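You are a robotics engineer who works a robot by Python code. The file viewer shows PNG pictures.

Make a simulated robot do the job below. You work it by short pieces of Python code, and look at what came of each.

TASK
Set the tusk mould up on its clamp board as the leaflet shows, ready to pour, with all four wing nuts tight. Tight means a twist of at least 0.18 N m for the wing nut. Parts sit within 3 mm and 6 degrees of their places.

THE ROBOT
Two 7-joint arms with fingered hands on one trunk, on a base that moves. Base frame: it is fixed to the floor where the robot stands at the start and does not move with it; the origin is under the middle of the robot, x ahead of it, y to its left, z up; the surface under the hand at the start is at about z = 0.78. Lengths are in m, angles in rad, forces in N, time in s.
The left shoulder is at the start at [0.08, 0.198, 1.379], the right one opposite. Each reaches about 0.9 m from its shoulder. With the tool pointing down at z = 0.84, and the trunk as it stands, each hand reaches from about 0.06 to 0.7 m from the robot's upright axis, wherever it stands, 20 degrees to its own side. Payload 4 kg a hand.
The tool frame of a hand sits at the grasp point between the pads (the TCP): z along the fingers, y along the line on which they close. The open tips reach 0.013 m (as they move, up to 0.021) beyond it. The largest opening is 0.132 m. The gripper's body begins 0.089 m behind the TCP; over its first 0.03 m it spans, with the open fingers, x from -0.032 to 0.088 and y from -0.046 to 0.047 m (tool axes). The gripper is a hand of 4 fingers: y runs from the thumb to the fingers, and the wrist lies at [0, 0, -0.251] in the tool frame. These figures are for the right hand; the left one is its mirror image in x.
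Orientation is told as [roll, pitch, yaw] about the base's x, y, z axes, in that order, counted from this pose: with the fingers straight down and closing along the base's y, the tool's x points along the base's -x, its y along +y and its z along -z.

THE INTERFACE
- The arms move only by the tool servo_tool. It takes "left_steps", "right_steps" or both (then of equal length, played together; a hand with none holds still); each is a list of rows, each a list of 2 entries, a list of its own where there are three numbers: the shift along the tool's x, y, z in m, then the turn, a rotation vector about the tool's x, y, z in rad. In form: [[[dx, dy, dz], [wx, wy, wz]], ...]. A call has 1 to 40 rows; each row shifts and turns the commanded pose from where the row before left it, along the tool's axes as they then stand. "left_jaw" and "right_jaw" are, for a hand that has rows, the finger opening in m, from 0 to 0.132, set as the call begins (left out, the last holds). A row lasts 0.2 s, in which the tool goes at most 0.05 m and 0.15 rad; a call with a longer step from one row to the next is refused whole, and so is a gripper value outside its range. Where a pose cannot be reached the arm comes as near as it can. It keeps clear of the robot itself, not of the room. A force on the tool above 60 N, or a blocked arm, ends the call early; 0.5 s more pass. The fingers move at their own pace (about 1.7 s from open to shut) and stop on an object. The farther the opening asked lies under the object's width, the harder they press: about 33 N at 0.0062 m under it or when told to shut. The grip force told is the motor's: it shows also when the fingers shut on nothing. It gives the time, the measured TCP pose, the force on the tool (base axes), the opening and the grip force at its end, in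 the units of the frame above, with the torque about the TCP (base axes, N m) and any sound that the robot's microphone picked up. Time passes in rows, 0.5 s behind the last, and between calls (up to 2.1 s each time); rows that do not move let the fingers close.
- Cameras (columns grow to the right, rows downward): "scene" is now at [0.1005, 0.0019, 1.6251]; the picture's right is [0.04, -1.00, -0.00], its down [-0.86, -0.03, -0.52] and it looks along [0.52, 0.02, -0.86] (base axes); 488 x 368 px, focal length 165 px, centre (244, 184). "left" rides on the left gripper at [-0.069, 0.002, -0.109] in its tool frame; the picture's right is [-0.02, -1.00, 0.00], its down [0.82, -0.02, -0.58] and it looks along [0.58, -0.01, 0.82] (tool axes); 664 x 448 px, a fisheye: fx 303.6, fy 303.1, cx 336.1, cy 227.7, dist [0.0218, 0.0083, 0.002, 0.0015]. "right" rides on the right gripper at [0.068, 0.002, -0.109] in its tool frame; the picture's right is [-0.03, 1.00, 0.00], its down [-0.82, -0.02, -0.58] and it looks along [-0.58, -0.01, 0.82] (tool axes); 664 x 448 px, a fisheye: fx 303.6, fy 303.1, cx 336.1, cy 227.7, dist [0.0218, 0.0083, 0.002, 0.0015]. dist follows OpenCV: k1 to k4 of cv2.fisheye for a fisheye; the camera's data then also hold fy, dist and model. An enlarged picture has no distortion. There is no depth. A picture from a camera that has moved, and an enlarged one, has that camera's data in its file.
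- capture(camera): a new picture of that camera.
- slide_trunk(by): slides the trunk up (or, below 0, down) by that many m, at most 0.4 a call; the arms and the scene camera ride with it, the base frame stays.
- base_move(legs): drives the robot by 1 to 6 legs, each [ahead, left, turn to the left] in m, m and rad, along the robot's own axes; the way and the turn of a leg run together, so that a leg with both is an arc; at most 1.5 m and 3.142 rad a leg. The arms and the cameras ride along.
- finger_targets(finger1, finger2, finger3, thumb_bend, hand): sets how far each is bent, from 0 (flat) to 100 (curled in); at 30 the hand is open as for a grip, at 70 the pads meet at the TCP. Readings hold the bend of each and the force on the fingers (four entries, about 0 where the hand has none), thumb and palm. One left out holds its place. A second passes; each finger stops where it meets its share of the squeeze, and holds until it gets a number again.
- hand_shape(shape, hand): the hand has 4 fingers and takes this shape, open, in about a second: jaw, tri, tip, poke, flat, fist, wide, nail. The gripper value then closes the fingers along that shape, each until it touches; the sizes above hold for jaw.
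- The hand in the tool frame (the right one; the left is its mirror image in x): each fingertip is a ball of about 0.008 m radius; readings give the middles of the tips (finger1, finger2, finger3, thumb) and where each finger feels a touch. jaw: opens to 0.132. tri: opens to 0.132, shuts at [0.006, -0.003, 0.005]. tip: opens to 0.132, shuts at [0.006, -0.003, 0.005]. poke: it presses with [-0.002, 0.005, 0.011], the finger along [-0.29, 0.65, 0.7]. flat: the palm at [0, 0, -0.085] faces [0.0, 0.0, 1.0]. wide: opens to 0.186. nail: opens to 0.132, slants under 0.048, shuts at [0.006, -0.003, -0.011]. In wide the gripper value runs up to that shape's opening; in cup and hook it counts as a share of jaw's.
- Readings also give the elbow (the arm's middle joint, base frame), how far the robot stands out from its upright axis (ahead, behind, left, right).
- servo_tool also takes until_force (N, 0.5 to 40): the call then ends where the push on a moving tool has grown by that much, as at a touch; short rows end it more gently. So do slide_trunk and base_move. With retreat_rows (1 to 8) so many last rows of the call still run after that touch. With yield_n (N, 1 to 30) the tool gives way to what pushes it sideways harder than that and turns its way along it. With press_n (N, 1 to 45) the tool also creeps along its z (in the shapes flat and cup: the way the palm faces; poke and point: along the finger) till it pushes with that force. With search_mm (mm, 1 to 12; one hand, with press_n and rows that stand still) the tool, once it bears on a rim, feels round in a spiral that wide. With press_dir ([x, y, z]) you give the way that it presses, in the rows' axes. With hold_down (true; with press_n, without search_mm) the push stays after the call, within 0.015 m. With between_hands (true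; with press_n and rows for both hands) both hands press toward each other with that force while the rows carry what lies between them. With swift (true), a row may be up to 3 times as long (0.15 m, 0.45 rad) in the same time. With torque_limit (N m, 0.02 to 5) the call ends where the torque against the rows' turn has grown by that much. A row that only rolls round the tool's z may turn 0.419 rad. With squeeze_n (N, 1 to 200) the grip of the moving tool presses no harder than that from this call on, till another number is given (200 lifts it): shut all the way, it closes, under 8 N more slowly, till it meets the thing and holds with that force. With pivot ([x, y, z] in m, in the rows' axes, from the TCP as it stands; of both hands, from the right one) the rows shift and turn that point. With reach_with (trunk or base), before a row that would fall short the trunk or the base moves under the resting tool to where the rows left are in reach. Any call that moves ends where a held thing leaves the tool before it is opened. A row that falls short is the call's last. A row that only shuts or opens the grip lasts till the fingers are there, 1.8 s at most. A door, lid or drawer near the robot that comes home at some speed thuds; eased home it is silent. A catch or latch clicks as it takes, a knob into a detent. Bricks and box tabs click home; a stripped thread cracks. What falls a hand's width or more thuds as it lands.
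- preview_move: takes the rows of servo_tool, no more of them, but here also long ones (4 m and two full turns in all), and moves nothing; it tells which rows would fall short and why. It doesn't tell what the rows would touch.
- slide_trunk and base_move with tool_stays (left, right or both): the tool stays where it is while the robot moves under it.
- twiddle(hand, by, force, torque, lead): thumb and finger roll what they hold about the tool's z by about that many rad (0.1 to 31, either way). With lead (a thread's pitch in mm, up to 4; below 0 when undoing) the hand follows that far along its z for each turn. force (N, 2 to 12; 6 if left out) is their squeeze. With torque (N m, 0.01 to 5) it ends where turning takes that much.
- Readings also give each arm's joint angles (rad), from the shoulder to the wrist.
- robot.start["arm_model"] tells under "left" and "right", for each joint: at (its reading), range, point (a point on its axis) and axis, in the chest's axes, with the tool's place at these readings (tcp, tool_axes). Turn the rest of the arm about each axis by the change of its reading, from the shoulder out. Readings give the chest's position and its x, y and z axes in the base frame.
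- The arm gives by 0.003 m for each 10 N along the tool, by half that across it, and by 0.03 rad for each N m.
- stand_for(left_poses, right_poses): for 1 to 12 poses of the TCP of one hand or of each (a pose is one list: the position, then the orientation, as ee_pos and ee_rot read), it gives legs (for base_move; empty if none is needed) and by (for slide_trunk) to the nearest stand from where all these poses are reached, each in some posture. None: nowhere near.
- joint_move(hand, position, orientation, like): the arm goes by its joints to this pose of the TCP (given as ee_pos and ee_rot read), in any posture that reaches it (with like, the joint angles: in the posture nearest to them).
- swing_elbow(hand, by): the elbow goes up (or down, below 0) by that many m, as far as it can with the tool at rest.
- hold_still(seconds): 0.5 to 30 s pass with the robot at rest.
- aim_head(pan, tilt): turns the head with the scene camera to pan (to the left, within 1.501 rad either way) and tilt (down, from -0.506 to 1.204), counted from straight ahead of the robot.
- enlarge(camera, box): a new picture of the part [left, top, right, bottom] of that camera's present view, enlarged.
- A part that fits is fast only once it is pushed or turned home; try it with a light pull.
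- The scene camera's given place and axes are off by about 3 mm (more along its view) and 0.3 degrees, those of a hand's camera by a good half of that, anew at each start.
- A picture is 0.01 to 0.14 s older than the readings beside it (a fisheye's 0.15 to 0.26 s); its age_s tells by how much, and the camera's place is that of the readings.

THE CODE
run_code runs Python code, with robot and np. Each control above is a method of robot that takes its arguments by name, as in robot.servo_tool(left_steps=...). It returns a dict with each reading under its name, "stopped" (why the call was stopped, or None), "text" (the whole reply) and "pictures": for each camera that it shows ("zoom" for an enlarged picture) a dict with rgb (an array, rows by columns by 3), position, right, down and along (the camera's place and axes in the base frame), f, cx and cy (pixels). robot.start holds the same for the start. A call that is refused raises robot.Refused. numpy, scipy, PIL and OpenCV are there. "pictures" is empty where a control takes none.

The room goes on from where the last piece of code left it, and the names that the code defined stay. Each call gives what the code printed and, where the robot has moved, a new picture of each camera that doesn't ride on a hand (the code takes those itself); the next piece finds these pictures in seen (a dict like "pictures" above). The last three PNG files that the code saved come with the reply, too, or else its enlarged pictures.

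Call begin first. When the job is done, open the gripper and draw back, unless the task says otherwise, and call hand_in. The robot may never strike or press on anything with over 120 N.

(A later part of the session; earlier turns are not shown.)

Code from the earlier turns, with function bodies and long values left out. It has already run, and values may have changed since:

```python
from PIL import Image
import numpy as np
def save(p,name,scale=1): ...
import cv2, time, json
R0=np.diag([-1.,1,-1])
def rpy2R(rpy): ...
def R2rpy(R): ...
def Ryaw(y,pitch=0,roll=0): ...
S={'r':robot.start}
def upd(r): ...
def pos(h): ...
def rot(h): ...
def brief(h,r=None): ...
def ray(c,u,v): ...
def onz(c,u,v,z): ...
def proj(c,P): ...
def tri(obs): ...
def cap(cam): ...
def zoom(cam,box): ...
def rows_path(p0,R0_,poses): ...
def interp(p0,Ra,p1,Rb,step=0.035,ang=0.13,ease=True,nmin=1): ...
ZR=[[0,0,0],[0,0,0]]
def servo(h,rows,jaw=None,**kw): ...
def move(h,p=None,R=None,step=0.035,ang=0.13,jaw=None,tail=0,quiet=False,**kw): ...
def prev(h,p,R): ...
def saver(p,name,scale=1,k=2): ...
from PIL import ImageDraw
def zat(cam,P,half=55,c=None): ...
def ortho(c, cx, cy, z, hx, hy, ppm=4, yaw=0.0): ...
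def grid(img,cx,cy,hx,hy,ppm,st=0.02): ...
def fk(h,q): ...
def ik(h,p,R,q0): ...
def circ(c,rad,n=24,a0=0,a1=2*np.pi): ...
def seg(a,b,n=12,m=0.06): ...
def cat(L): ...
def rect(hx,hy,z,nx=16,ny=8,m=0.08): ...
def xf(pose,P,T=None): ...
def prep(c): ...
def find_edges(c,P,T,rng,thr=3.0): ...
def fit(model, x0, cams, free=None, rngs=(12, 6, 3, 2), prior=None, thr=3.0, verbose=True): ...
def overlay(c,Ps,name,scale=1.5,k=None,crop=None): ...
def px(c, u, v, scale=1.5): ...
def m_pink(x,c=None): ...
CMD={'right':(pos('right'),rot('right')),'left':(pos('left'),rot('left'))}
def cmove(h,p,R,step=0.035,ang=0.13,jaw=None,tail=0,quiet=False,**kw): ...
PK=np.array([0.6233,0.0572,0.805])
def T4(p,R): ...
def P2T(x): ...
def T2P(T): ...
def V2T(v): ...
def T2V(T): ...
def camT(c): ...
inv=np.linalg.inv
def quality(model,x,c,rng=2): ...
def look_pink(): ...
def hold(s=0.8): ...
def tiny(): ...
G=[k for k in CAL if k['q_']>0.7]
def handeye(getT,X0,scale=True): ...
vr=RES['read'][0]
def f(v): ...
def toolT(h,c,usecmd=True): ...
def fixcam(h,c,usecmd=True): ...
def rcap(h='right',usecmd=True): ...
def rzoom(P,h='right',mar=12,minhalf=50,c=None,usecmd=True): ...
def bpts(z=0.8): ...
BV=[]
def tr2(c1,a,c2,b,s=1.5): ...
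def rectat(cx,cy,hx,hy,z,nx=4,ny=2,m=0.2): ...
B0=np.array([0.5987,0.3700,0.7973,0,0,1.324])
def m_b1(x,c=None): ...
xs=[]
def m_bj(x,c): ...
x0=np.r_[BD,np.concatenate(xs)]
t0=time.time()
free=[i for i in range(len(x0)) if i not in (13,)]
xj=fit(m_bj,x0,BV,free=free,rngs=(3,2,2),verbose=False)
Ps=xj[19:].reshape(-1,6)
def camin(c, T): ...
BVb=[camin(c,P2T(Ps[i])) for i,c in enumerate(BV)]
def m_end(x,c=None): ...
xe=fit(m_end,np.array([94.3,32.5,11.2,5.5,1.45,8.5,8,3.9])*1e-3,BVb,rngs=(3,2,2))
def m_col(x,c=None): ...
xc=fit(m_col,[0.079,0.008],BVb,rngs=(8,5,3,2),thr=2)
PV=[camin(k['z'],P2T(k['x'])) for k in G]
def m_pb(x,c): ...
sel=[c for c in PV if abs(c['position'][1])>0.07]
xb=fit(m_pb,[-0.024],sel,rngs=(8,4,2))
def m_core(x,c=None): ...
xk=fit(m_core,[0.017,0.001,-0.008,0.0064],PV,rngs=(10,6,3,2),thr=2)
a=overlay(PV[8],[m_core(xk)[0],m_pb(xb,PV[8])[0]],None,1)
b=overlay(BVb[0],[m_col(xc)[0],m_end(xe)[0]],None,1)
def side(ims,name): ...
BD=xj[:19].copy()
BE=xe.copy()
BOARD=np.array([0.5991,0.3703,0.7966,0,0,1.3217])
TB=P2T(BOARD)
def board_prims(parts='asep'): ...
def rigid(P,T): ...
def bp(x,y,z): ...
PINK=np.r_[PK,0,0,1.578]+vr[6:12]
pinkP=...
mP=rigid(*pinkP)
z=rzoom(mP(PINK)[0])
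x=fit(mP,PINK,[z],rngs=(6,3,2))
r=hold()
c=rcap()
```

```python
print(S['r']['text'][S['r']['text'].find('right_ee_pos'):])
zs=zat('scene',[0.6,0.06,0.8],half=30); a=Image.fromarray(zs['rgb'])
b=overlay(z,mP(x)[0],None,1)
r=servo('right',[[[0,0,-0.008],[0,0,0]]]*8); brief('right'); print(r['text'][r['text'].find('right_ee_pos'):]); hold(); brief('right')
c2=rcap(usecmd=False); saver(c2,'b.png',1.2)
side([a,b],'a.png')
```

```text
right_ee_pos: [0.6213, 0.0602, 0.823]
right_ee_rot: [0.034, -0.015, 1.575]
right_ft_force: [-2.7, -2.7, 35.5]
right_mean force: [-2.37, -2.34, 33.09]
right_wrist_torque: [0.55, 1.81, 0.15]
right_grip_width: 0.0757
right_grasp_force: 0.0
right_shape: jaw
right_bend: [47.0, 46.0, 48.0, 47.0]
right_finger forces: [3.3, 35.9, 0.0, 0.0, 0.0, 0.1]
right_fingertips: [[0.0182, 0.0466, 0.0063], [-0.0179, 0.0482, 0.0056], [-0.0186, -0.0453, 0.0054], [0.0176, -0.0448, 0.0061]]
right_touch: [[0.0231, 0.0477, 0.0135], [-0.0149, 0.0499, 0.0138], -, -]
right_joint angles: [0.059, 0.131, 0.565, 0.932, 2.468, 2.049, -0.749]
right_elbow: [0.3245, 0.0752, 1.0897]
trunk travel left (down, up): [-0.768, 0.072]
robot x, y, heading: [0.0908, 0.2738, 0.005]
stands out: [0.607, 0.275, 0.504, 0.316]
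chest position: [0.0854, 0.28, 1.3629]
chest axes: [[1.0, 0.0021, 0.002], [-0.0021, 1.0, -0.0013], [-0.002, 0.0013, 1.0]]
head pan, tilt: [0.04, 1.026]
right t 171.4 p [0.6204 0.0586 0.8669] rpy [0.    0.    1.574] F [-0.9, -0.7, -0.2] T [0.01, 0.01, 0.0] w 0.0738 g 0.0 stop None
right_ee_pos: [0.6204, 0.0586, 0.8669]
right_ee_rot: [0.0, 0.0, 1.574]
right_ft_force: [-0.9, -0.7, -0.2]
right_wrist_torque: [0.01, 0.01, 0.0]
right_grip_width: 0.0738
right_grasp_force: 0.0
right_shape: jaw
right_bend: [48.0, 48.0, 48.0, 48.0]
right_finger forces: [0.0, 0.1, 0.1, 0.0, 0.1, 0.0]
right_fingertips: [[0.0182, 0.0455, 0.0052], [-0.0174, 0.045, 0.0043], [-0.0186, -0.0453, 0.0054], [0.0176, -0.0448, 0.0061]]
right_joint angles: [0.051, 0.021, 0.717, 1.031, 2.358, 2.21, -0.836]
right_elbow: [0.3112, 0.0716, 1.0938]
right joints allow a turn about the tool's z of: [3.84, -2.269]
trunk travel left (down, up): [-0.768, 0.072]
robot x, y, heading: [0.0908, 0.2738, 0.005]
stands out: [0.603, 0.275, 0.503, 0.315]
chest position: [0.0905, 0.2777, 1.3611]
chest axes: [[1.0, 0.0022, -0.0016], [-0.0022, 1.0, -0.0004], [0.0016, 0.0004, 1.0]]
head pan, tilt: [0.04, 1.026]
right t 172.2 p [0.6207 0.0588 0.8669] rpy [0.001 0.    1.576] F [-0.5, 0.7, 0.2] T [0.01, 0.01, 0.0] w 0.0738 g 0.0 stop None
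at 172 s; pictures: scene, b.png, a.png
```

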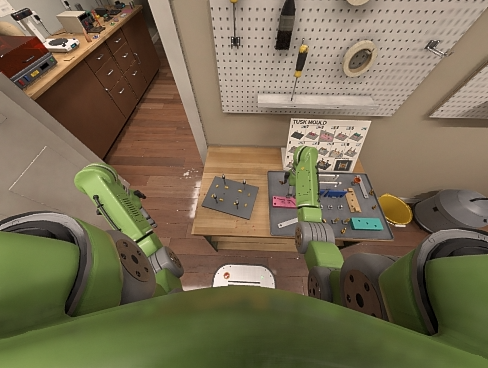

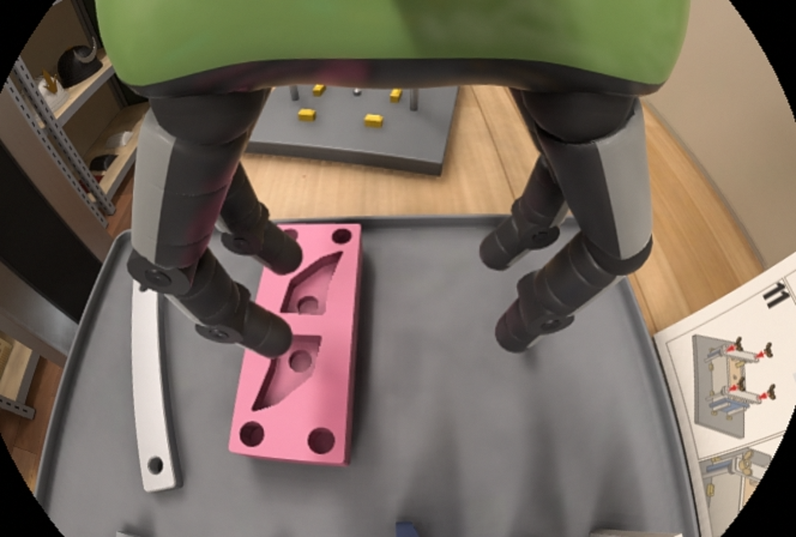

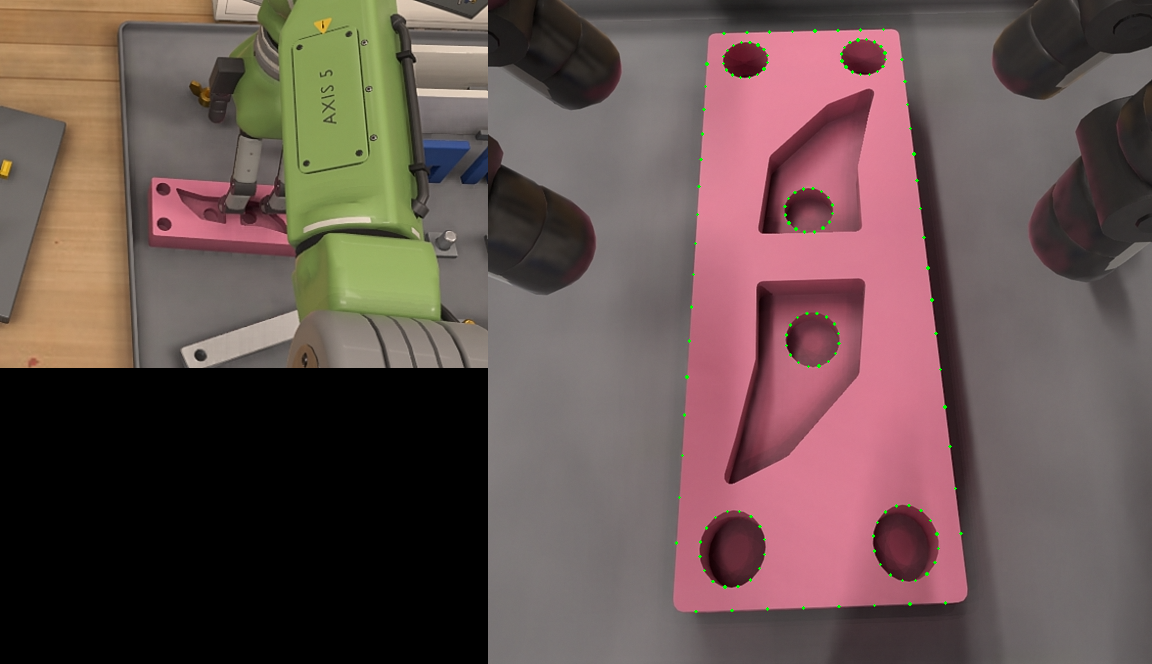

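```python
def sync(h='right'):
    T=toolT(h,cap(h),False); CMD[h]=(T[:3,3],T[:3,:3])
sync()
H=np.array([onz(c2,*px(c2,u,v,1.2),0.8097) for u,v in [(251,434),(321,440),(341,236)]]); print(H)
g0=(H[0]+H[2])/2; print(g0)
cmove('right',[g0[0],g0[1],0.87],Ryaw(1.578)); hold()
x0=np.r_[g0,0,0,1.578]
z=rzoom(mP(x0)[0]); x=fit(mP,x0,[z],free=[0,1,5],rngs=(25,15,8)); x=fit(mP,x,[z],rngs=(6,3,2)); PINK=x
zs=zoom('scene',[262,165,400,250])
side([overlay(z,mP(x)[0],None,0.8),Image.fromarray(zs['rgb']).resize((732,552),Image.LANCZOS)],'a.png')
```

```text
[[0.5524 0.0116 0.8097]
 [0.5866 0.0108 0.8097]
 [0.5902 0.1301 0.8097]]
[0.5713 0.0709 0.8097]
right t 173.1 p [0.5713 0.0718 0.8701] rpy [0.001 0.    1.576] F [-0.6, -0.4, -0.6] T [0.01, -0.01, -0.01] w 0.0738 g 0.0 stop None
fit n 144 of 144 med px 0.35 in1px 0.97 x [0.5709 0.071  0.8097 0.     0.     1.5377] sd*1e3 [0.02 0.02 0.32]
fit n 144 of 144 med px 0.07 in1px 1.00 x [0.5709 0.0711 0.8092 0.0002 0.0004 1.5378] sd*1e3 [0.01 0.01 0.05 1.56 0.76 0.19]
at 174 s; pictures: scene, a.png
```

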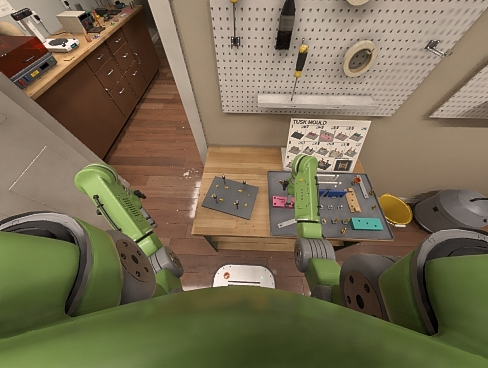

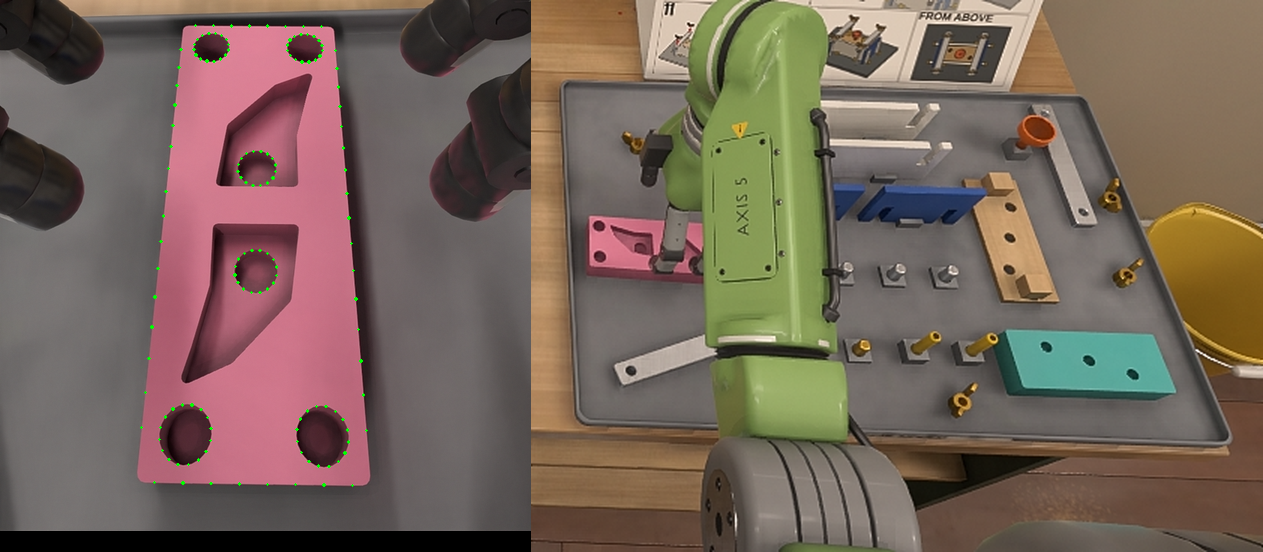

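```python
yw=PINK[5]
cmove('right',[PINK[0],PINK[1],0.85],Ryaw(yw),quiet=True)
r=cmove('right',[PINK[0],PINK[1],0.828],Ryaw(yw),step=0.005,until_force=4); hold(0.6)
z=rzoom(mP(PINK)[0]); x=fit(mP,PINK,[z],rngs=(6,3,2)); q=quality(mP,x,z); print(q)
if q>0.6 and np.linalg.norm(x[:2]-PINK[:2])<0.002:
    r=cmove('right',[PINK[0],PINK[1],0.804],Ryaw(yw),step=0.005,until_force=4); hold(0.6)
c=rcap(); saver(c,'a.png',1.2)
```

```text
right t 176.1 p [0.5698 0.0709 0.8295] rpy [0.003 0.    1.541] F [0.2, 0.9, -1.2] T [-0.01, 0.0, -0.01] w 0.0738 g 0.0 stop None
fit n 142 of 144 med px 0.07 in1px 1.00 x [ 0.5715  0.0709  0.8097 -0.0008  0.0019  1.5376] sd*1e3 [0.01 0.01 0.03 1.29 0.54 0.18]
0.9861111111111112
right t 178.1 p [0.5702 0.072  0.8041] rpy [0.003 0.002 1.541] F [0.2, -0.4, 0.1] T [-0.01, 0.02, 0.0] w 0.0738 g 0.1 stop None
at 179 s; pictures: scene, a.png
```

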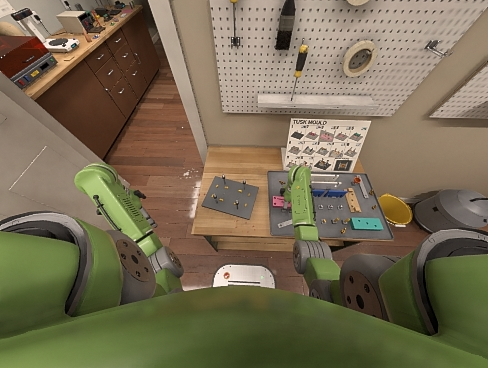

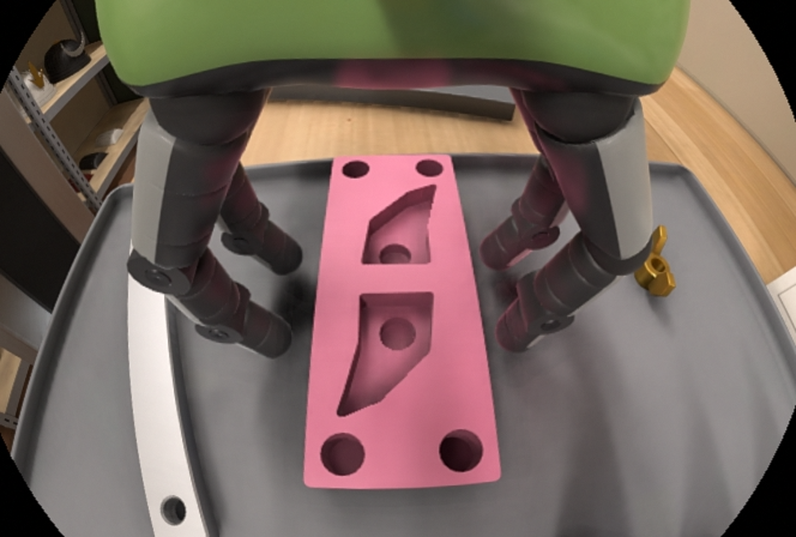

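```python
def grip(h,jaw,sq=None,n=1):
    kw={} if sq is None else dict(squeeze_n=sq)
    r=servo(h,[ZR]*n,jaw=jaw,**kw); brief(h); print('  fingers',r[h+'_finger forces'],r[h+'_fingertips'],r.get(h+'_touch')); return r
def sounds(r):
    l=[l for l in r['text'].split('\n') if l.split(':')[0].replace('left_','').replace('right_','') not in ('time','ee_pos','ee_rot','ft_force','wrist_torque','grip_width','grasp_force','shape','bend','finger forces','fingertips','joint angles','elbow','trunk travel left (down, up)','robot x, y, heading','stands out','chest position','chest axes','head pan, tilt','touch','mean force') and 'joints allow' not in l]
    if l: print('  >>',l)
_servo=servo
def servo(h,rows,jaw=None,**kw):
    a={h+'_steps':rows}
    if jaw is not None: a[h+'_jaw']=float(jaw)
    r=upd(robot.servo_tool(**a,**kw)); sounds(r); return r
def hold(s=0.8):
    r=upd(robot.hold_still(seconds=s)); sounds(r); return r
r=grip('right',0.0,20,3); hold(0.5)
cmove('right',CMD['right'][0]+[0,0,0.03],CMD['right'][1],step=0.006); r=hold(); print(r['right_mean force'],r['right_finger forces'])
def inhand(m,guess_world,rngs=(10,6,3,2),h='right',free=None,name=None):
    z=rzoom(m(guess_world)[0],h); x=fit(m,guess_world,[z],rngs=rngs,free=free)
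    Tio=inv(z['tool'])@P2T(x); print('in hand',np.round(T2P(T4([0,0,0],R0)@Tio)*1e3,1),'q',round(quality(m,x,z),2))
    if name: overlay(z,m(x)[0],name,1)
    return Tio,z,x
Tio,z,x=inhand(mP,PINK+[0,0,0.03,0,0,0],name='a.png')
```

```text
right t 180.4 p [0.5701 0.072  0.8037] rpy [0.001 0.002 1.541] F [0.0, -0.7, -0.1] T [0.0, -0.03, 0.0] w 0.0513 g 19.6 stop None
  fingers [17.5, 17.6, 17.3, 0.0, 17.9, 0.0] [[0.0176, 0.0318, 0.0044], [-0.0176, 0.0322, 0.0051], [-0.0181, -0.0328, 0.0056], [0.0185, -0.0327, 0.0047]] [[0.0184, 0.0276, 0.0049], [-0.0177, 0.0262, 0.0051], [-0.018, -0.0291, 0.005], [0.018, -0.0284, 0.0057]]
right t 182.4 p [0.5699 0.0716 0.8346] rpy [0.    0.003 1.541] F [0.5, -0.1, -2.5] T [-0.01, 0.05, 0.0] w 0.0513 g 19.7 stop None
[-0.02, 0.08, -1.83] [17.6, 17.7, 17.1, 0.0, 18.3, 0.0]
fit n 140 of 144 med px 0.10 in1px 1.00 x [0.5703 0.0709 0.8399 0.0001 0.0012 1.5352] sd*1e3 [0.01 0.01 0.03 1.19 0.44 0.18]
in hand [-0.4 -0.2  5.7 -0.7 -1.6 -5.1] q 0.97
at 183 s; pictures: scene, a.png
```

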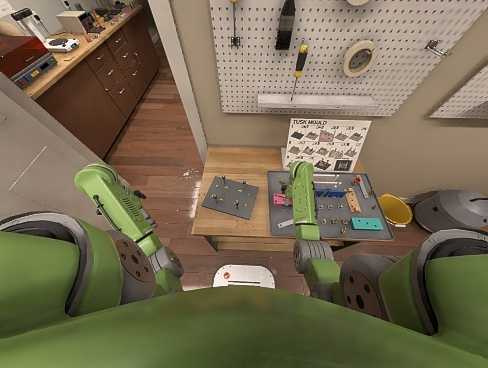

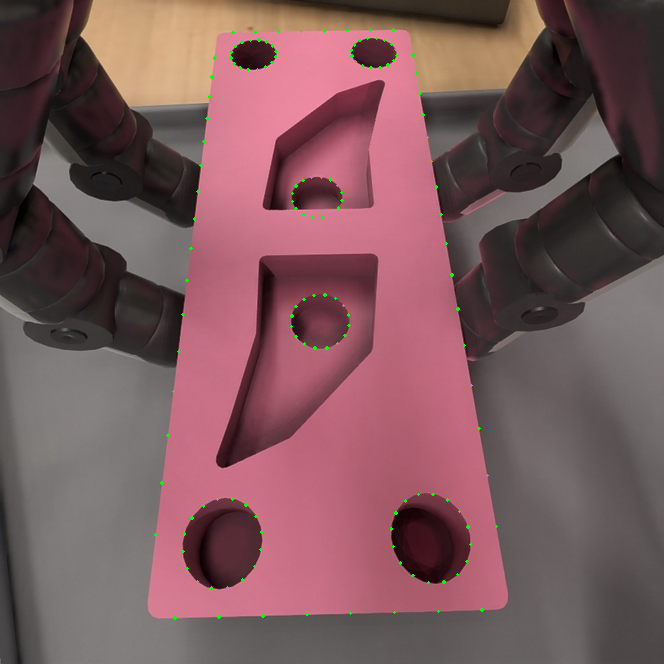

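```python
def tool_for(Tio,Tw): 
    T=Tw@inv(Tio); return T[:3,3],T[:3,:3]
def TBo(x=0,y=0,z=0,yaw=0,TB_=None): return (TB if TB_ is None else TB_)@P2T(np.array([x,y,z,0,0,yaw]))
def rel(h,Ttool_est,Tgoal):  # goal for the commanded pose that moves the estimated pose to Tgoal
    T=T4(*CMD[h])@inv(Ttool_est)@Tgoal; return T[:3,3],T[:3,:3]
mB=rigid(*board_prims('ase'))
def see_board(parts='ase',pts=None,name=None,h='right',rngs=(5,3,2,2),extra=None):
    P,T=board_prims(parts) if parts else (np.zeros((0,3)),np.zeros((0,3)))
    if extra is not None: P,T=cat([(P,T),extra])
    m=rigid(P,T); c=rcap(h)
    uv=proj(c,m(BOARD)[0] if pts is None else pts); ins=(uv[:,0]>150)&(uv[:,0]<520)&(uv[:,1]>5)&(uv[:,1]<370)
    z=rzoom((m(BOARD)[0] if pts is None else pts)[ins],h,c=c,mar=6)
    x=fit(m,BOARD,[z],rngs=rngs,prior=[1e-3,1e-3,5e-4,1e-3,1e-3,2e-3],verbose=False)
    print('board d',np.round((x-BOARD)*1e3,2),'q',round(quality(m,x,z),2))
    if name: overlay(z,m(x)[0],name,1.3)
    return P2T(x),z
cmove('right',[PINK[0],PINK[1],0.95],CMD['right'][1],step=0.02,quiet=True)
p,R=tool_for(Tio,TBo(z=0.025+0.135)); cmove('right',p,R,step=0.025,quiet=True)
p,R=tool_for(Tio,TBo(z=0.025+0.05)); cmove('right',p,R,step=0.015,quiet=True); hold()
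Tb,z=see_board(name='a.png')
Tio2,z2,x2=inhand(mP,T2P(T4(*CMD['right'])@Tio))
print('pink in board',np.round(T2P(inv(Tb)@z['tool']@Tio2)*1e3,2))
```

```text
board d [-0.23 -0.15 -0.61 -0.06  0.41  0.51] q 0.25
fit n 139 of 144 med px 0.10 in1px 0.99 x [ 0.5985  0.3704  0.8715 -0.0033  0.0042  1.3222] sd*1e3 [0.01 0.01 0.03 1.21 0.46 0.19]
in hand [-0.4 -0.3  5.7 -0.5 -1.1 -5.4] q 0.96
pink in board [ 0.16  0.44 75.51 -3.28  3.81  0.01]
at 190 s; pictures: scene, a.png
```

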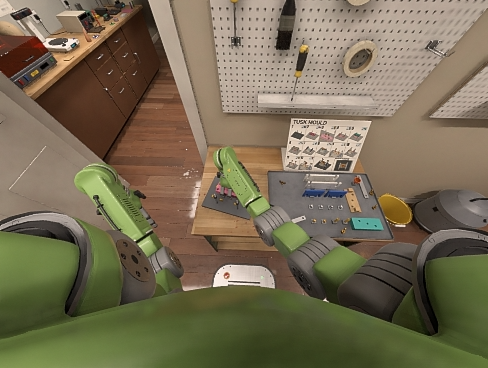

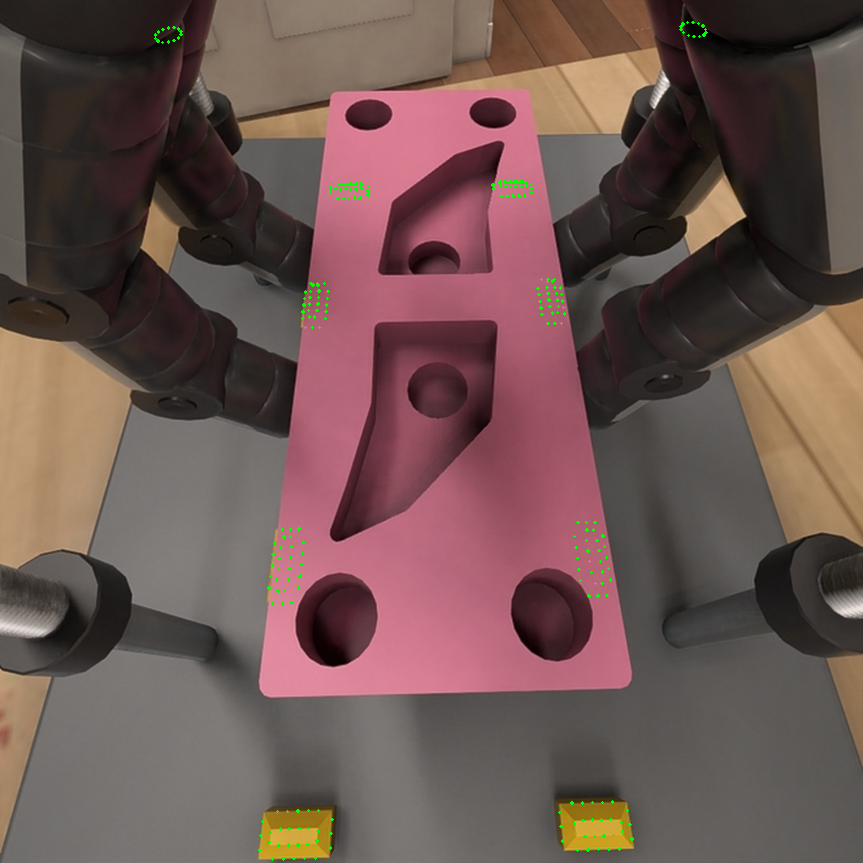

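```python
Tio=Tio2
p,R=rel('right',z['tool'],Tb@P2T(np.array([0,0,0.025+0.012,0,0,0]))@inv(Tio)); cmove('right',p,R,step=0.005,quiet=True,until_force=4); hold()
Tb,z=see_board(parts='ae',name='a.png')
e=T2P(inv(Tb)@z['tool']@Tio); print('pink in board',np.round(e*1e3,2))
if np.abs(e[:2]).max()<0.0015:
    p,R=rel('right',z['tool'],Tb@P2T(np.array([0,0,0.025+0.011,0,0,0]))@inv(Tio)); cmove('right',p,R,quiet=True)
    r=cmove('right',p-[0,0,0.014],R,step=0.001,until_force=6); r=hold(); print(r['right_mean force'])
    sync(); Tb,z=see_board(parts='ae',name='a.png'); Tio2,z2,x2=inhand(mP,T2P(T4(*CMD['right'])@Tio))
    print('pink in board',np.round(T2P(inv(Tb)@z['tool']@Tio2)*1e3,2))
```

```text
board d [ 0.19 -0.42 -0.07  0.06 -0.16 -0.92] q 0.38
pink in board [ 0.15  1.   36.86  0.82 -2.38 -0.3 ]
  >> ["stopped in row 14 (right hand): the force on the tool changed by as much as was asked; the commanded pose now lies on the row's line, as far along as the tool got"]
!! off by [-0.0008  0.0013  0.0059] stopped in row 14 (right hand): the force on the tool changed by as much as was asked; the commanded pose now lies on the row's line, as far along as the tool got []
right t 197.0 p [0.5994 0.3715 0.8184] rpy [ 0.002 -0.003  1.326] F [-0.6, 0.0, -0.1] T [-0.05, 0.01, -0.01] w 0.0513 g 19.8 stop stopped in row 14 (right hand): the force on the tool changed by as much as was asked; the commanded pose now lies on the row's line, as far along as the tool got
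[-0.15, 0.09, -0.16]
board d [ 0.17  0.32 -0.34 -0.01 -1.32 -0.79] q 0.51
fit n 140 of 144 med px 0.10 in1px 1.00 x [ 0.5995  0.3704  0.8235 -0.0001 -0.0002  1.32  ] sd*1e3 [0.01 0.01 0.03 1.19 0.43 0.19]
in hand [-0.4 -0.2  5.8 -1.4  1.8 -6.1] q 0.97
pink in board [-0.12 -0.29 27.21 -0.07  1.13 -0.91]
at 198 s; pictures: scene, a.png
```

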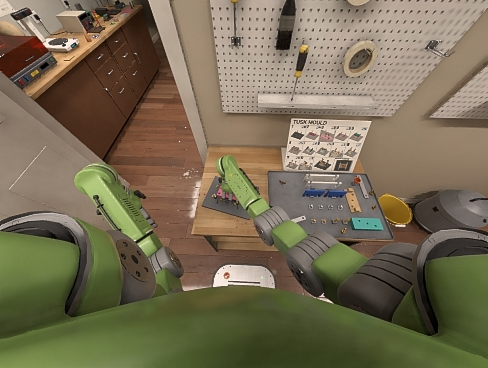

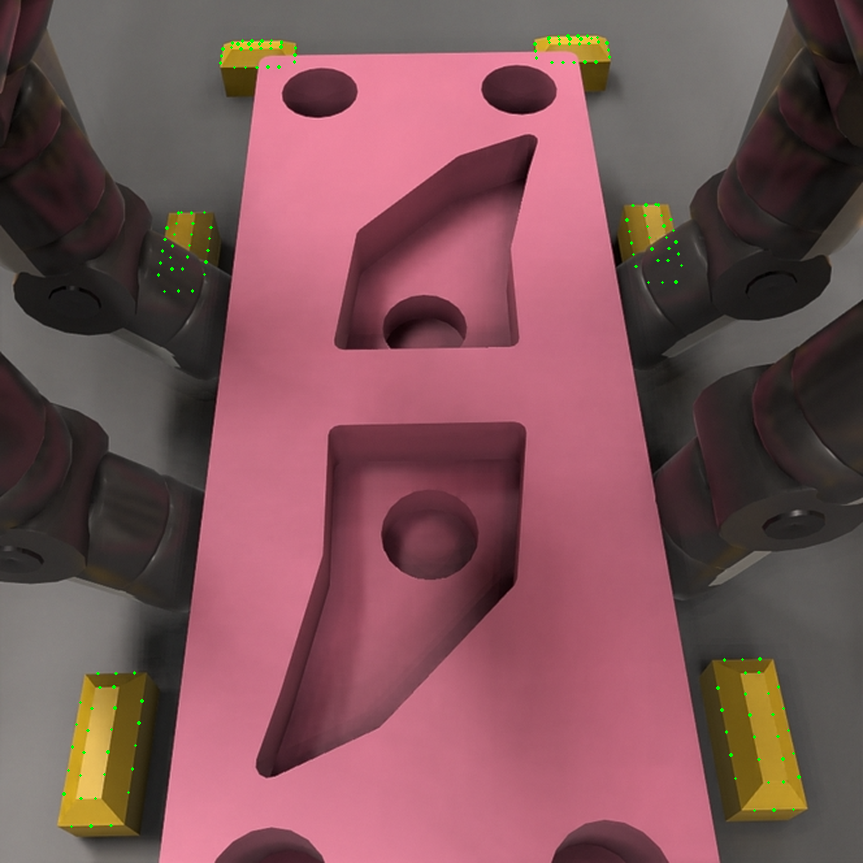

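```python
grip('right',0.070); 
cmove('right',CMD['right'][0]+[0,0,0.04],CMD['right'][1],step=0.008,quiet=True)
cmove('right',CMD['right'][0]+[0,0,0.09],CMD['right'][1],step=0.02,quiet=True,jaw=0.12); hold()
Tb,z=see_board(parts='ase',name='a.png')
x=fit(mP,T2P(TBo(z=0.0272)),[z],rngs=(5,3,2)); print('pink in board',np.round(T2P(inv(Tb)@P2T(x))*1e3,2)); PINKB=T2P(inv(Tb)@P2T(x))
```

```text
right t 199.0 p [0.5991 0.3705 0.8161] rpy [ 0.002 -0.003  1.326] F [-0.7, 0.0, -0.2] T [0.01, 0.02, -0.01] w 0.0683 g 0.1 stop None
  fingers [0.0, 0.0, 0.0, 0.0, 0.0, 0.0] [[0.018, 0.0431, 0.0048], [-0.0174, 0.0435, 0.0047], [-0.0176, -0.043, 0.0052], [0.0178, -0.0418, 0.0048]] None
board d [-0.57  0.6  -0.71  0.07 -0.96 -0.67] q 0.96
fit n 144 of 144 med px 0.11 in1px 1.00 x [ 0.5988  0.3707  0.8232 -0.0002  0.0006  1.3203] sd*1e3 [0.02 0.02 0.11 2.86 1.7  0.32]
pink in board [-0.13 -0.31 27.33 -0.25  1.54 -0.69]
at 203 s; pictures: scene, a.png
```

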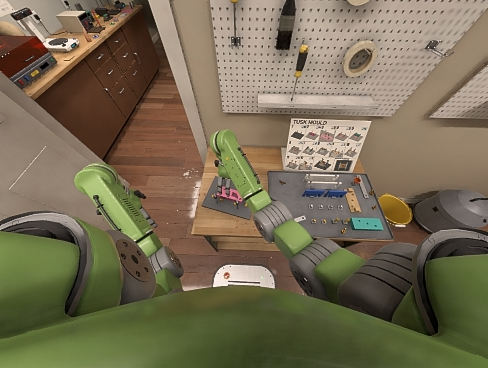

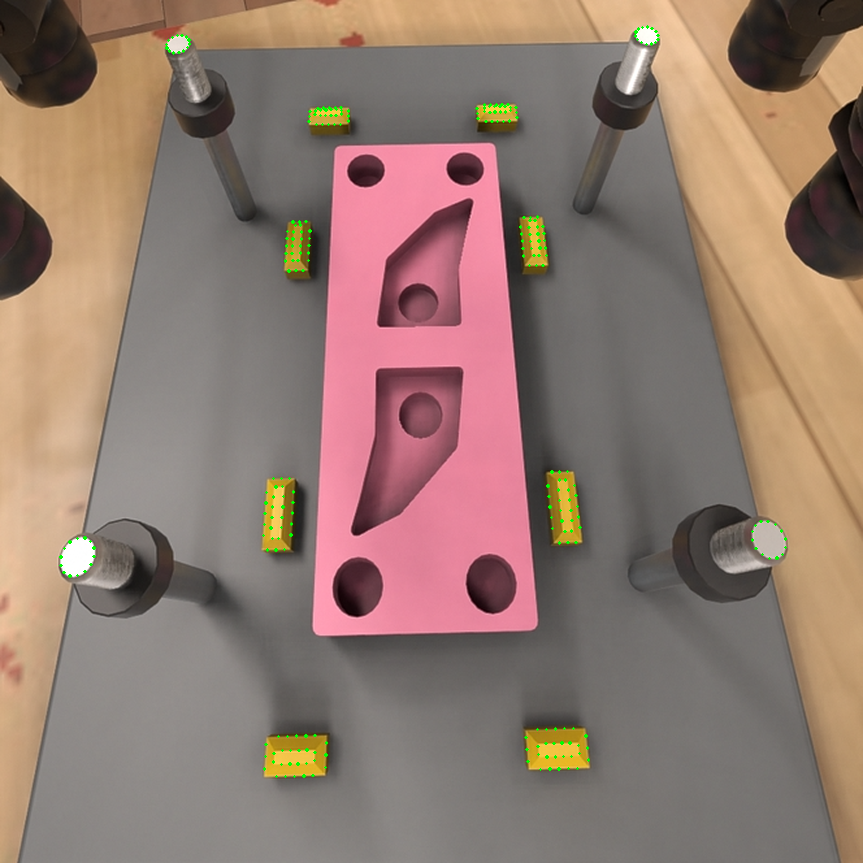

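```python
cmove('right',[0.55,0.15,0.96],Ryaw(0.6),quiet=True)
cmove('right',[0.47,-0.09,0.90],Ryaw(0),quiet=True); hold()
pp=np.array([[0.476,-0.065,0.8],[0.476,-0.117,0.8],[0.557,-0.065,0.8],[0.557,-0.117,0.8]])
V1=rzoom(pp,mar=30); saver(V1,'a.png',1.5)
ims=[]
for sh in ('tip','tri','nail'):
    r=upd(robot.hand_shape(shape=sh,hand='right')); print(sh,r['right_fingertips'],r['right_bend'],r['right_grip_width'])
    r=servo('right',[ZR],jaw=0.012); r=hold(0.5); print(sh,r['right_fingertips'],r['right_bend'],r['right_grip_width'])
    ims.append(Image.fromarray(cap('right')['rgb']).rotate(180).crop((80,50,580,400)))
side(ims,'b.png')
```

```text
tip [[0.0182, 0.0738, 0.0046], [-0.0182, 0.0744, 0.0051], [-0.018, -0.0738, 0.0047], [0.0175, -0.0741, 0.0044]] [30.0, 30.0, 30.0, 31.0] 0.1307
tip [[0.0184, 0.0142, 0.0051], [-0.0185, 0.0143, 0.0043], [-0.0184, -0.0145, 0.0046], [0.0179, -0.0135, 0.0053]] [67.0, 67.0, 67.0, 67.0] 0.0117
tri [[0.0179, 0.0711, 0.0062], [-0.0177, 0.0724, 0.0062], [-0.0191, -0.0724, 0.0056], [0.0177, -0.0717, 0.0061]] [31.0, 31.0, 31.0, 33.0] 0.1221
tri [[0.0173, 0.0134, 0.0052], [-0.0178, 0.0142, 0.0051], [-0.0182, -0.0147, 0.0048], [0.018, -0.0146, 0.0058]] [67.0, 67.0, 67.0, 66.0] 0.0125
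nail [[0.0178, 0.0727, 0.0053], [-0.0178, 0.0733, 0.006], [-0.0171, -0.0723, 0.0061], [0.0172, -0.0718, 0.0061]] [31.0, 31.0, 31.0, 33.0] 0.1225
nail [[0.0183, 0.0142, -0.011], [-0.0178, 0.0143, -0.0107], [-0.0174, -0.0139, -0.0106], [0.0182, -0.0139, -0.011]] [72.0, 72.0, 72.0, 57.0] 0.0119
at 221 s; pictures: scene, a.png, b.png
```

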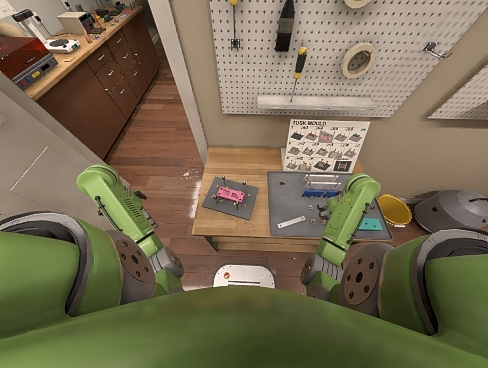

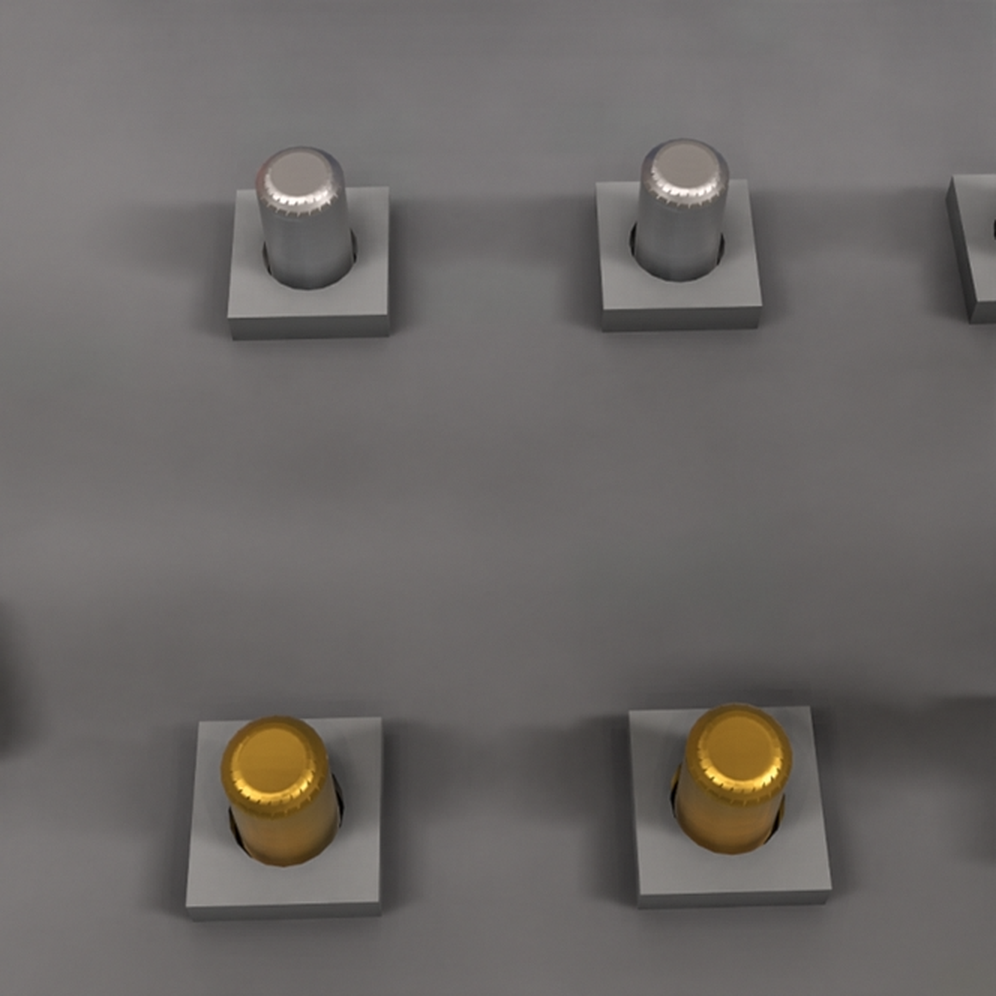

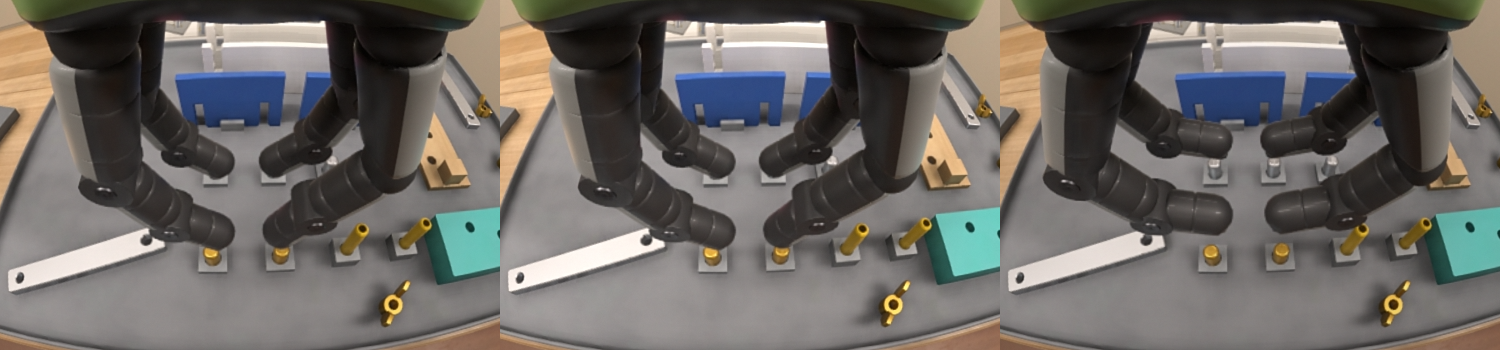

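```python
r=upd(robot.hand_shape(shape='jaw',hand='right'))
def arc_facing(cen,rad,c,n=12,span=1.2,toward=True):
    d=c['position']-cen; a=np.arctan2(d[1],d[0])+(0 if toward else np.pi); return circ(cen,rad,n,a-span,a+span)
# hole depths in the pink half
def scan(cams,fn,zs):
    out=[]
    for zz in zs:
        s=[]
        for c in cams:
            P,T=fn(zz,c); q,n,ok=find_edges(c,P,T,1.5,thr=1.0); e=((proj(c,P)-q)*n).sum(1); s.append(np.mean(ok&(np.abs(e)<0.6)))
        out.append(np.mean(s))
    return np.round(out,2)
zs=np.arange(-0.022,-0.005,0.001); print(np.round(zs*1e3))
print(scan(PV,lambda zz,c:cat([arc_facing(np.array([i*.06,j*.017,zz]),.0064,c,6,0.8,False) for i in(-1,1) for j in(-1,1)]),zs))
print(scan(PV,lambda zz,c:cat([arc_facing(np.array([i*.017,0,zz]),.0064,c,6,0.8,False) for i in(-1,1)]),zs))
VP=[V1]
pp6=np.array([[0.476,-0.065,0.8],[0.476,-0.117,0.8],[0.557,-0.065,0.8],[0.557,-0.117,0.8]])
for yaw,pi in [(1.3,0),(-1.3,0),(0,-0.3)]:
    R=Ryaw(yaw,pi); p=np.array([0.516,-0.09,0.8])-R@np.array([-0.02,0,0.12])
    cmove('right',p,R,quiet=True); hold(1.0); VP.append(rzoom(pp6,mar=30))
side([Image.fromarray(VP[i]['rgb']).rotate(180) for i in (1,3)],'a.png')
```

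```text
[-22. -21. -20. -19. -18. -17. -16. -15. -14. -13. -12. -11. -10.  -9.  -8.  -7.  -6.]
[0.14 0.13 0.12 0.1  0.09 0.09 0.54 0.09 0.13 0.35 0.21 0.16 0.14 0.1  0.07 0.12 0.09]
[0.17 0.16 0.19 0.15 0.06 0.05 0.69 0.04 0.19 0.37 0.07 0.1  1.   0.05 0.09 0.18 0.16]
at 234 s; pictures: scene, a.png
```

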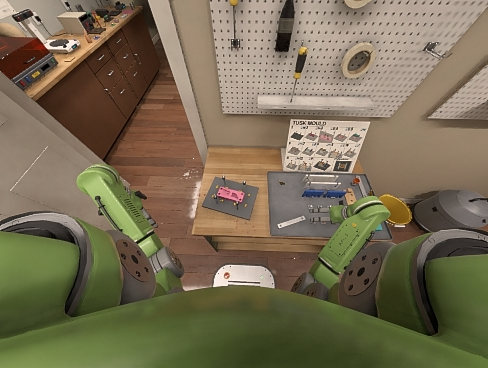

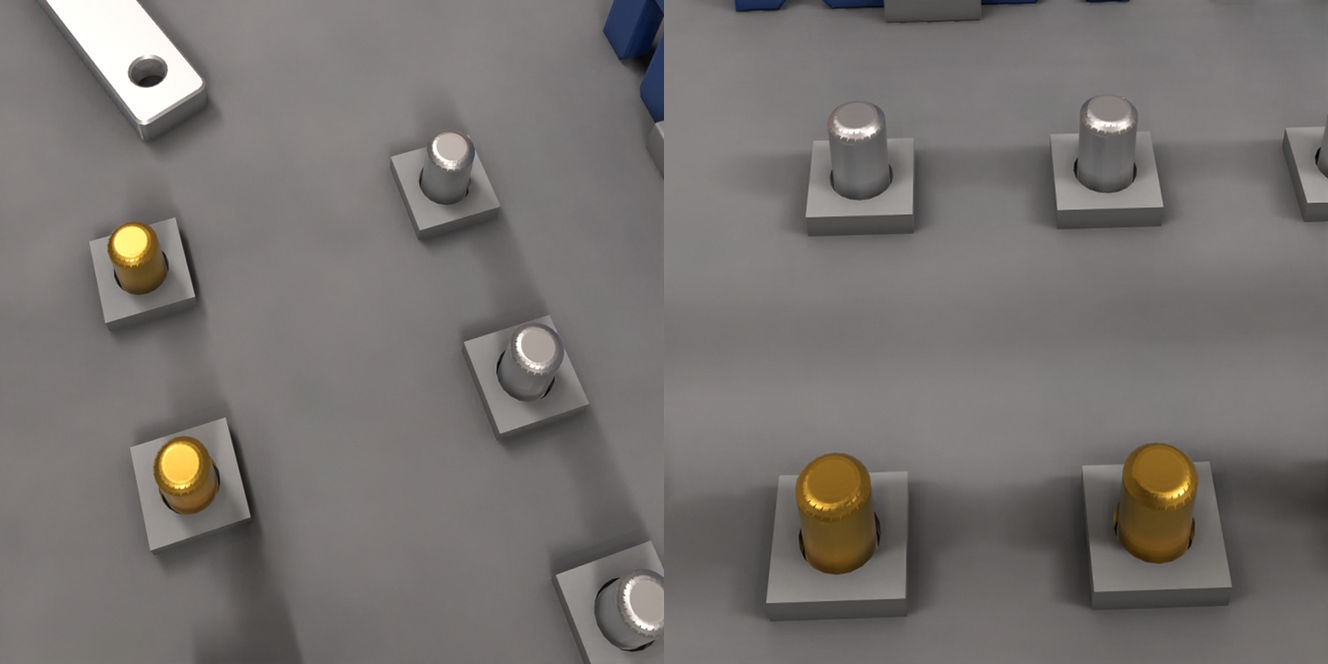

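```python
def cyl_sil(top,axis,rad,s0,s1,c,n=8):
    # two outline lines of a cylinder; axis points down from the top
    d=c['position']-top; d=d-axis*(d@axis); D=np.linalg.norm(d); e1=d/D; e2=np.cross(axis,e1)
    ca=min(rad/D,0.99); sa=np.sqrt(1-ca*ca); L=[]
    for sg in(-1,1):
        o=rad*(ca*e1+sg*sa*e2); L.append(seg(top+o+axis*s0,top+o+axis*s1,n,0.0))
    return cat(L)
def circ3(cen,axis,rad,n=20,c=None,span=np.pi,toward=True):
    d=(c['position']-cen) if c is not None else np.array([1.,0.01,0.02]); e1=d-axis*(d@axis); e1/=np.linalg.norm(e1); e2=np.cross(axis,e1)
    if not toward: e1=-e1
    a=(-1+(2*np.arange(n)+1)/n)*span
    return cen+rad*(np.cos(a)[:,None]*e1+np.sin(a)[:,None]*e2),-np.sin(a)[:,None]*e1+np.cos(a)[:,None]*e2
DN=np.array([0,0,-1.])
def m_pinh(x,c):
    cx,cy,zt,rt,rad,hx,hy,hz,hw=x; top=np.array([cx,cy,zt])
    P,T=cat(rect(hw,hw,hz,6,6,0.1))
    return cat([circ(top,rt,20),cyl_sil(top,DN,rad,0.003,0.012,c),(P+[hx,hy,0],T)])
PINS={}
for n,a,b in [('core1',(273,758),(131,243)),('core2',(737,743),(180,462)),('dow1',(301,171),(451,150)),('dow2',(686,163),(535,349))]:
    P,e=tri([(VP[0],*px(VP[0],*a)),(VP[1],*px(VP[1],*b,1))]); print(n,P,e)
    x=fit(m_pinh,[P[0],P[1],P[2],0.0042,0.006,P[0],P[1],0.790,0.011],VP,rngs=(8,5,3)); PINS[n]=x
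side([overlay(VP[i],[m_pinh(x,VP[i])[0] for x in PINS.values()],None,1) for i in (0,3)],'a.png')
```

```text
core1 [ 0.4765 -0.0657  0.805 ] [0.14, 0.14]
fit n 227 of 240 med px 0.96 in1px 0.52 x [ 0.4765 -0.0652  0.8057  0.0043  0.0061  0.4764 -0.0652  0.7888  0.0111] sd*1e3 [0.09 0.07 0.2  0.07 0.08 0.08 0.11 0.21 0.06]
core2 [ 0.477  -0.1172  0.8057] [0.12, 0.12]
fit n 223 of 240 med px 0.82 in1px 0.56 x [ 0.477  -0.1172  0.8054  0.0042  0.006   0.4769 -0.1172  0.7886  0.011 ] sd*1e3 [0.07 0.06 0.18 0.06 0.05 0.07 0.07 0.17 0.04]
dow1 [ 0.5564 -0.0654  0.8072] [0.08, 0.08]
fit n 228 of 240 med px 0.72 in1px 0.58 x [ 0.5566 -0.0649  0.8068  0.0043  0.006   0.5563 -0.0646  0.789   0.011 ] sd*1e3 [0.07 0.05 0.14 0.06 0.05 0.1  0.07 0.15 0.05]
dow2 [ 0.5564 -0.1171  0.8076] [0.12, 0.12]
fit n 231 of 240 med px 0.87 in1px 0.57 x [ 0.557  -0.117   0.8069  0.0043  0.0059  0.5568 -0.1166  0.7888  0.011 ] sd*1e3 [0.09 0.09 0.17 0.09 0.07 0.12 0.08 0.18 0.06]
at 234 s; pictures: a.png
```

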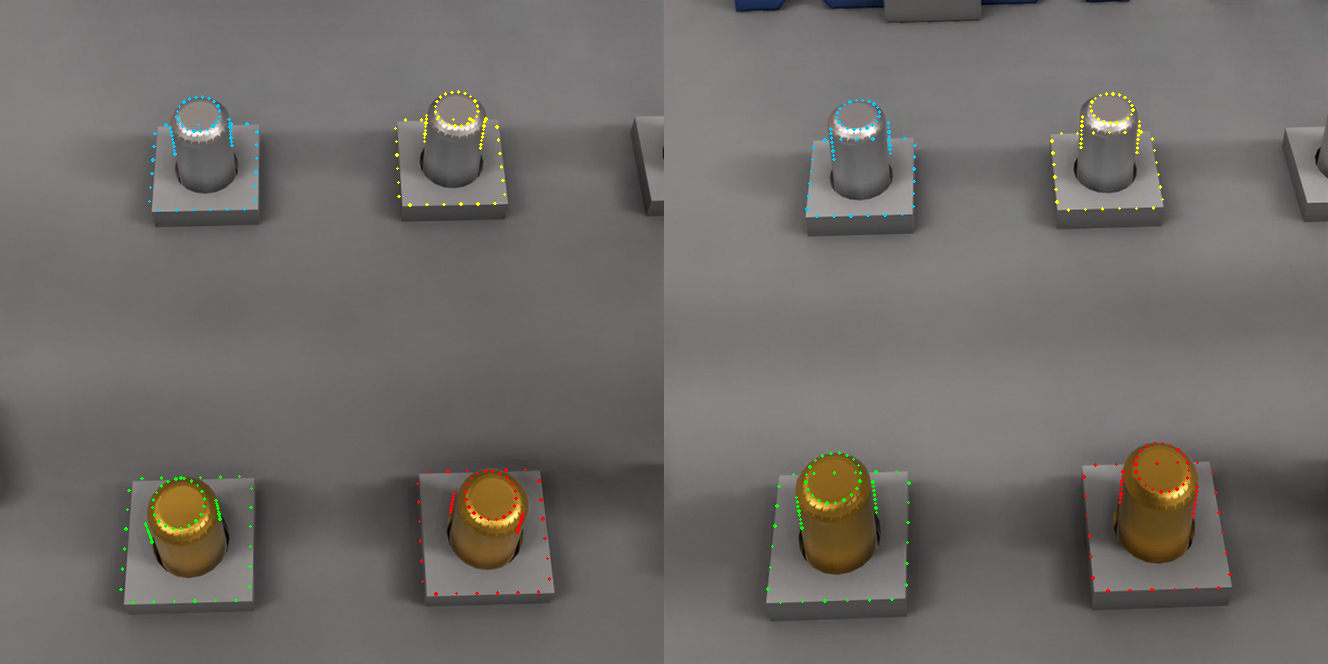

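```python
cmove('right',[0.5,0.02,0.93],Ryaw(0),quiet=True)
def toolplane(c,xp,ppm=3.2):
    ys=np.arange(0.10,-0.10,-1e-3/ppm); zs=np.arange(-0.11,0.025,1e-3/ppm); Zg,Yg=np.meshgrid(zs,ys,indexing='ij')
    cc=camin(c,c['tool']); uv=proj(cc,np.stack([np.full_like(Yg,xp),Yg,Zg],-1)).astype(np.float32)-.5
    img=cv2.remap(np.ascontiguousarray(c['rgb']),uv[...,0],uv[...,1],cv2.INTER_CUBIC); img=(255*(img/255.)**0.6).astype(np.uint8)
    im=Image.fromarray(img); d=ImageDraw.Draw(im,'RGBA')
    for y in range(-100,101,20): u=(100-y)*ppm; d.line([(u,0),(u,im.height)],fill=(0,255,0,70)); d.text((u+2,2),str(y),fill=(255,255,0))
    for zz in range(-100,21,20): v=(zz+110)*ppm; d.line([(0,v),(im.width,v)],fill=(0,255,0,70)); d.text((2,v),str(zz),fill=(255,255,0))
    return im
ims=[]
for w in (0.012,0.04,0.075,0.132):
    servo('right',[ZR],jaw=w); r=hold(0.6); print(r['right_bend'],r['right_fingertips'][0]); ims.append(toolplane(rcap(),0.027))
side(ims[:2],'a.png'); side(ims[2:],'b.png')
```

```text
[66.0, 66.0, 67.0, 66.0] [0.018, 0.0144, 0.0049]
[58.0, 58.0, 58.0, 58.0] [0.0182, 0.0276, 0.005]
[48.0, 48.0, 48.0, 48.0] [0.0175, 0.0446, 0.0049]
[30.0, 30.0, 30.0, 30.0] [0.0184, 0.0737, 0.0047]
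at 244 s; pictures: scene, a.png, b.png
```

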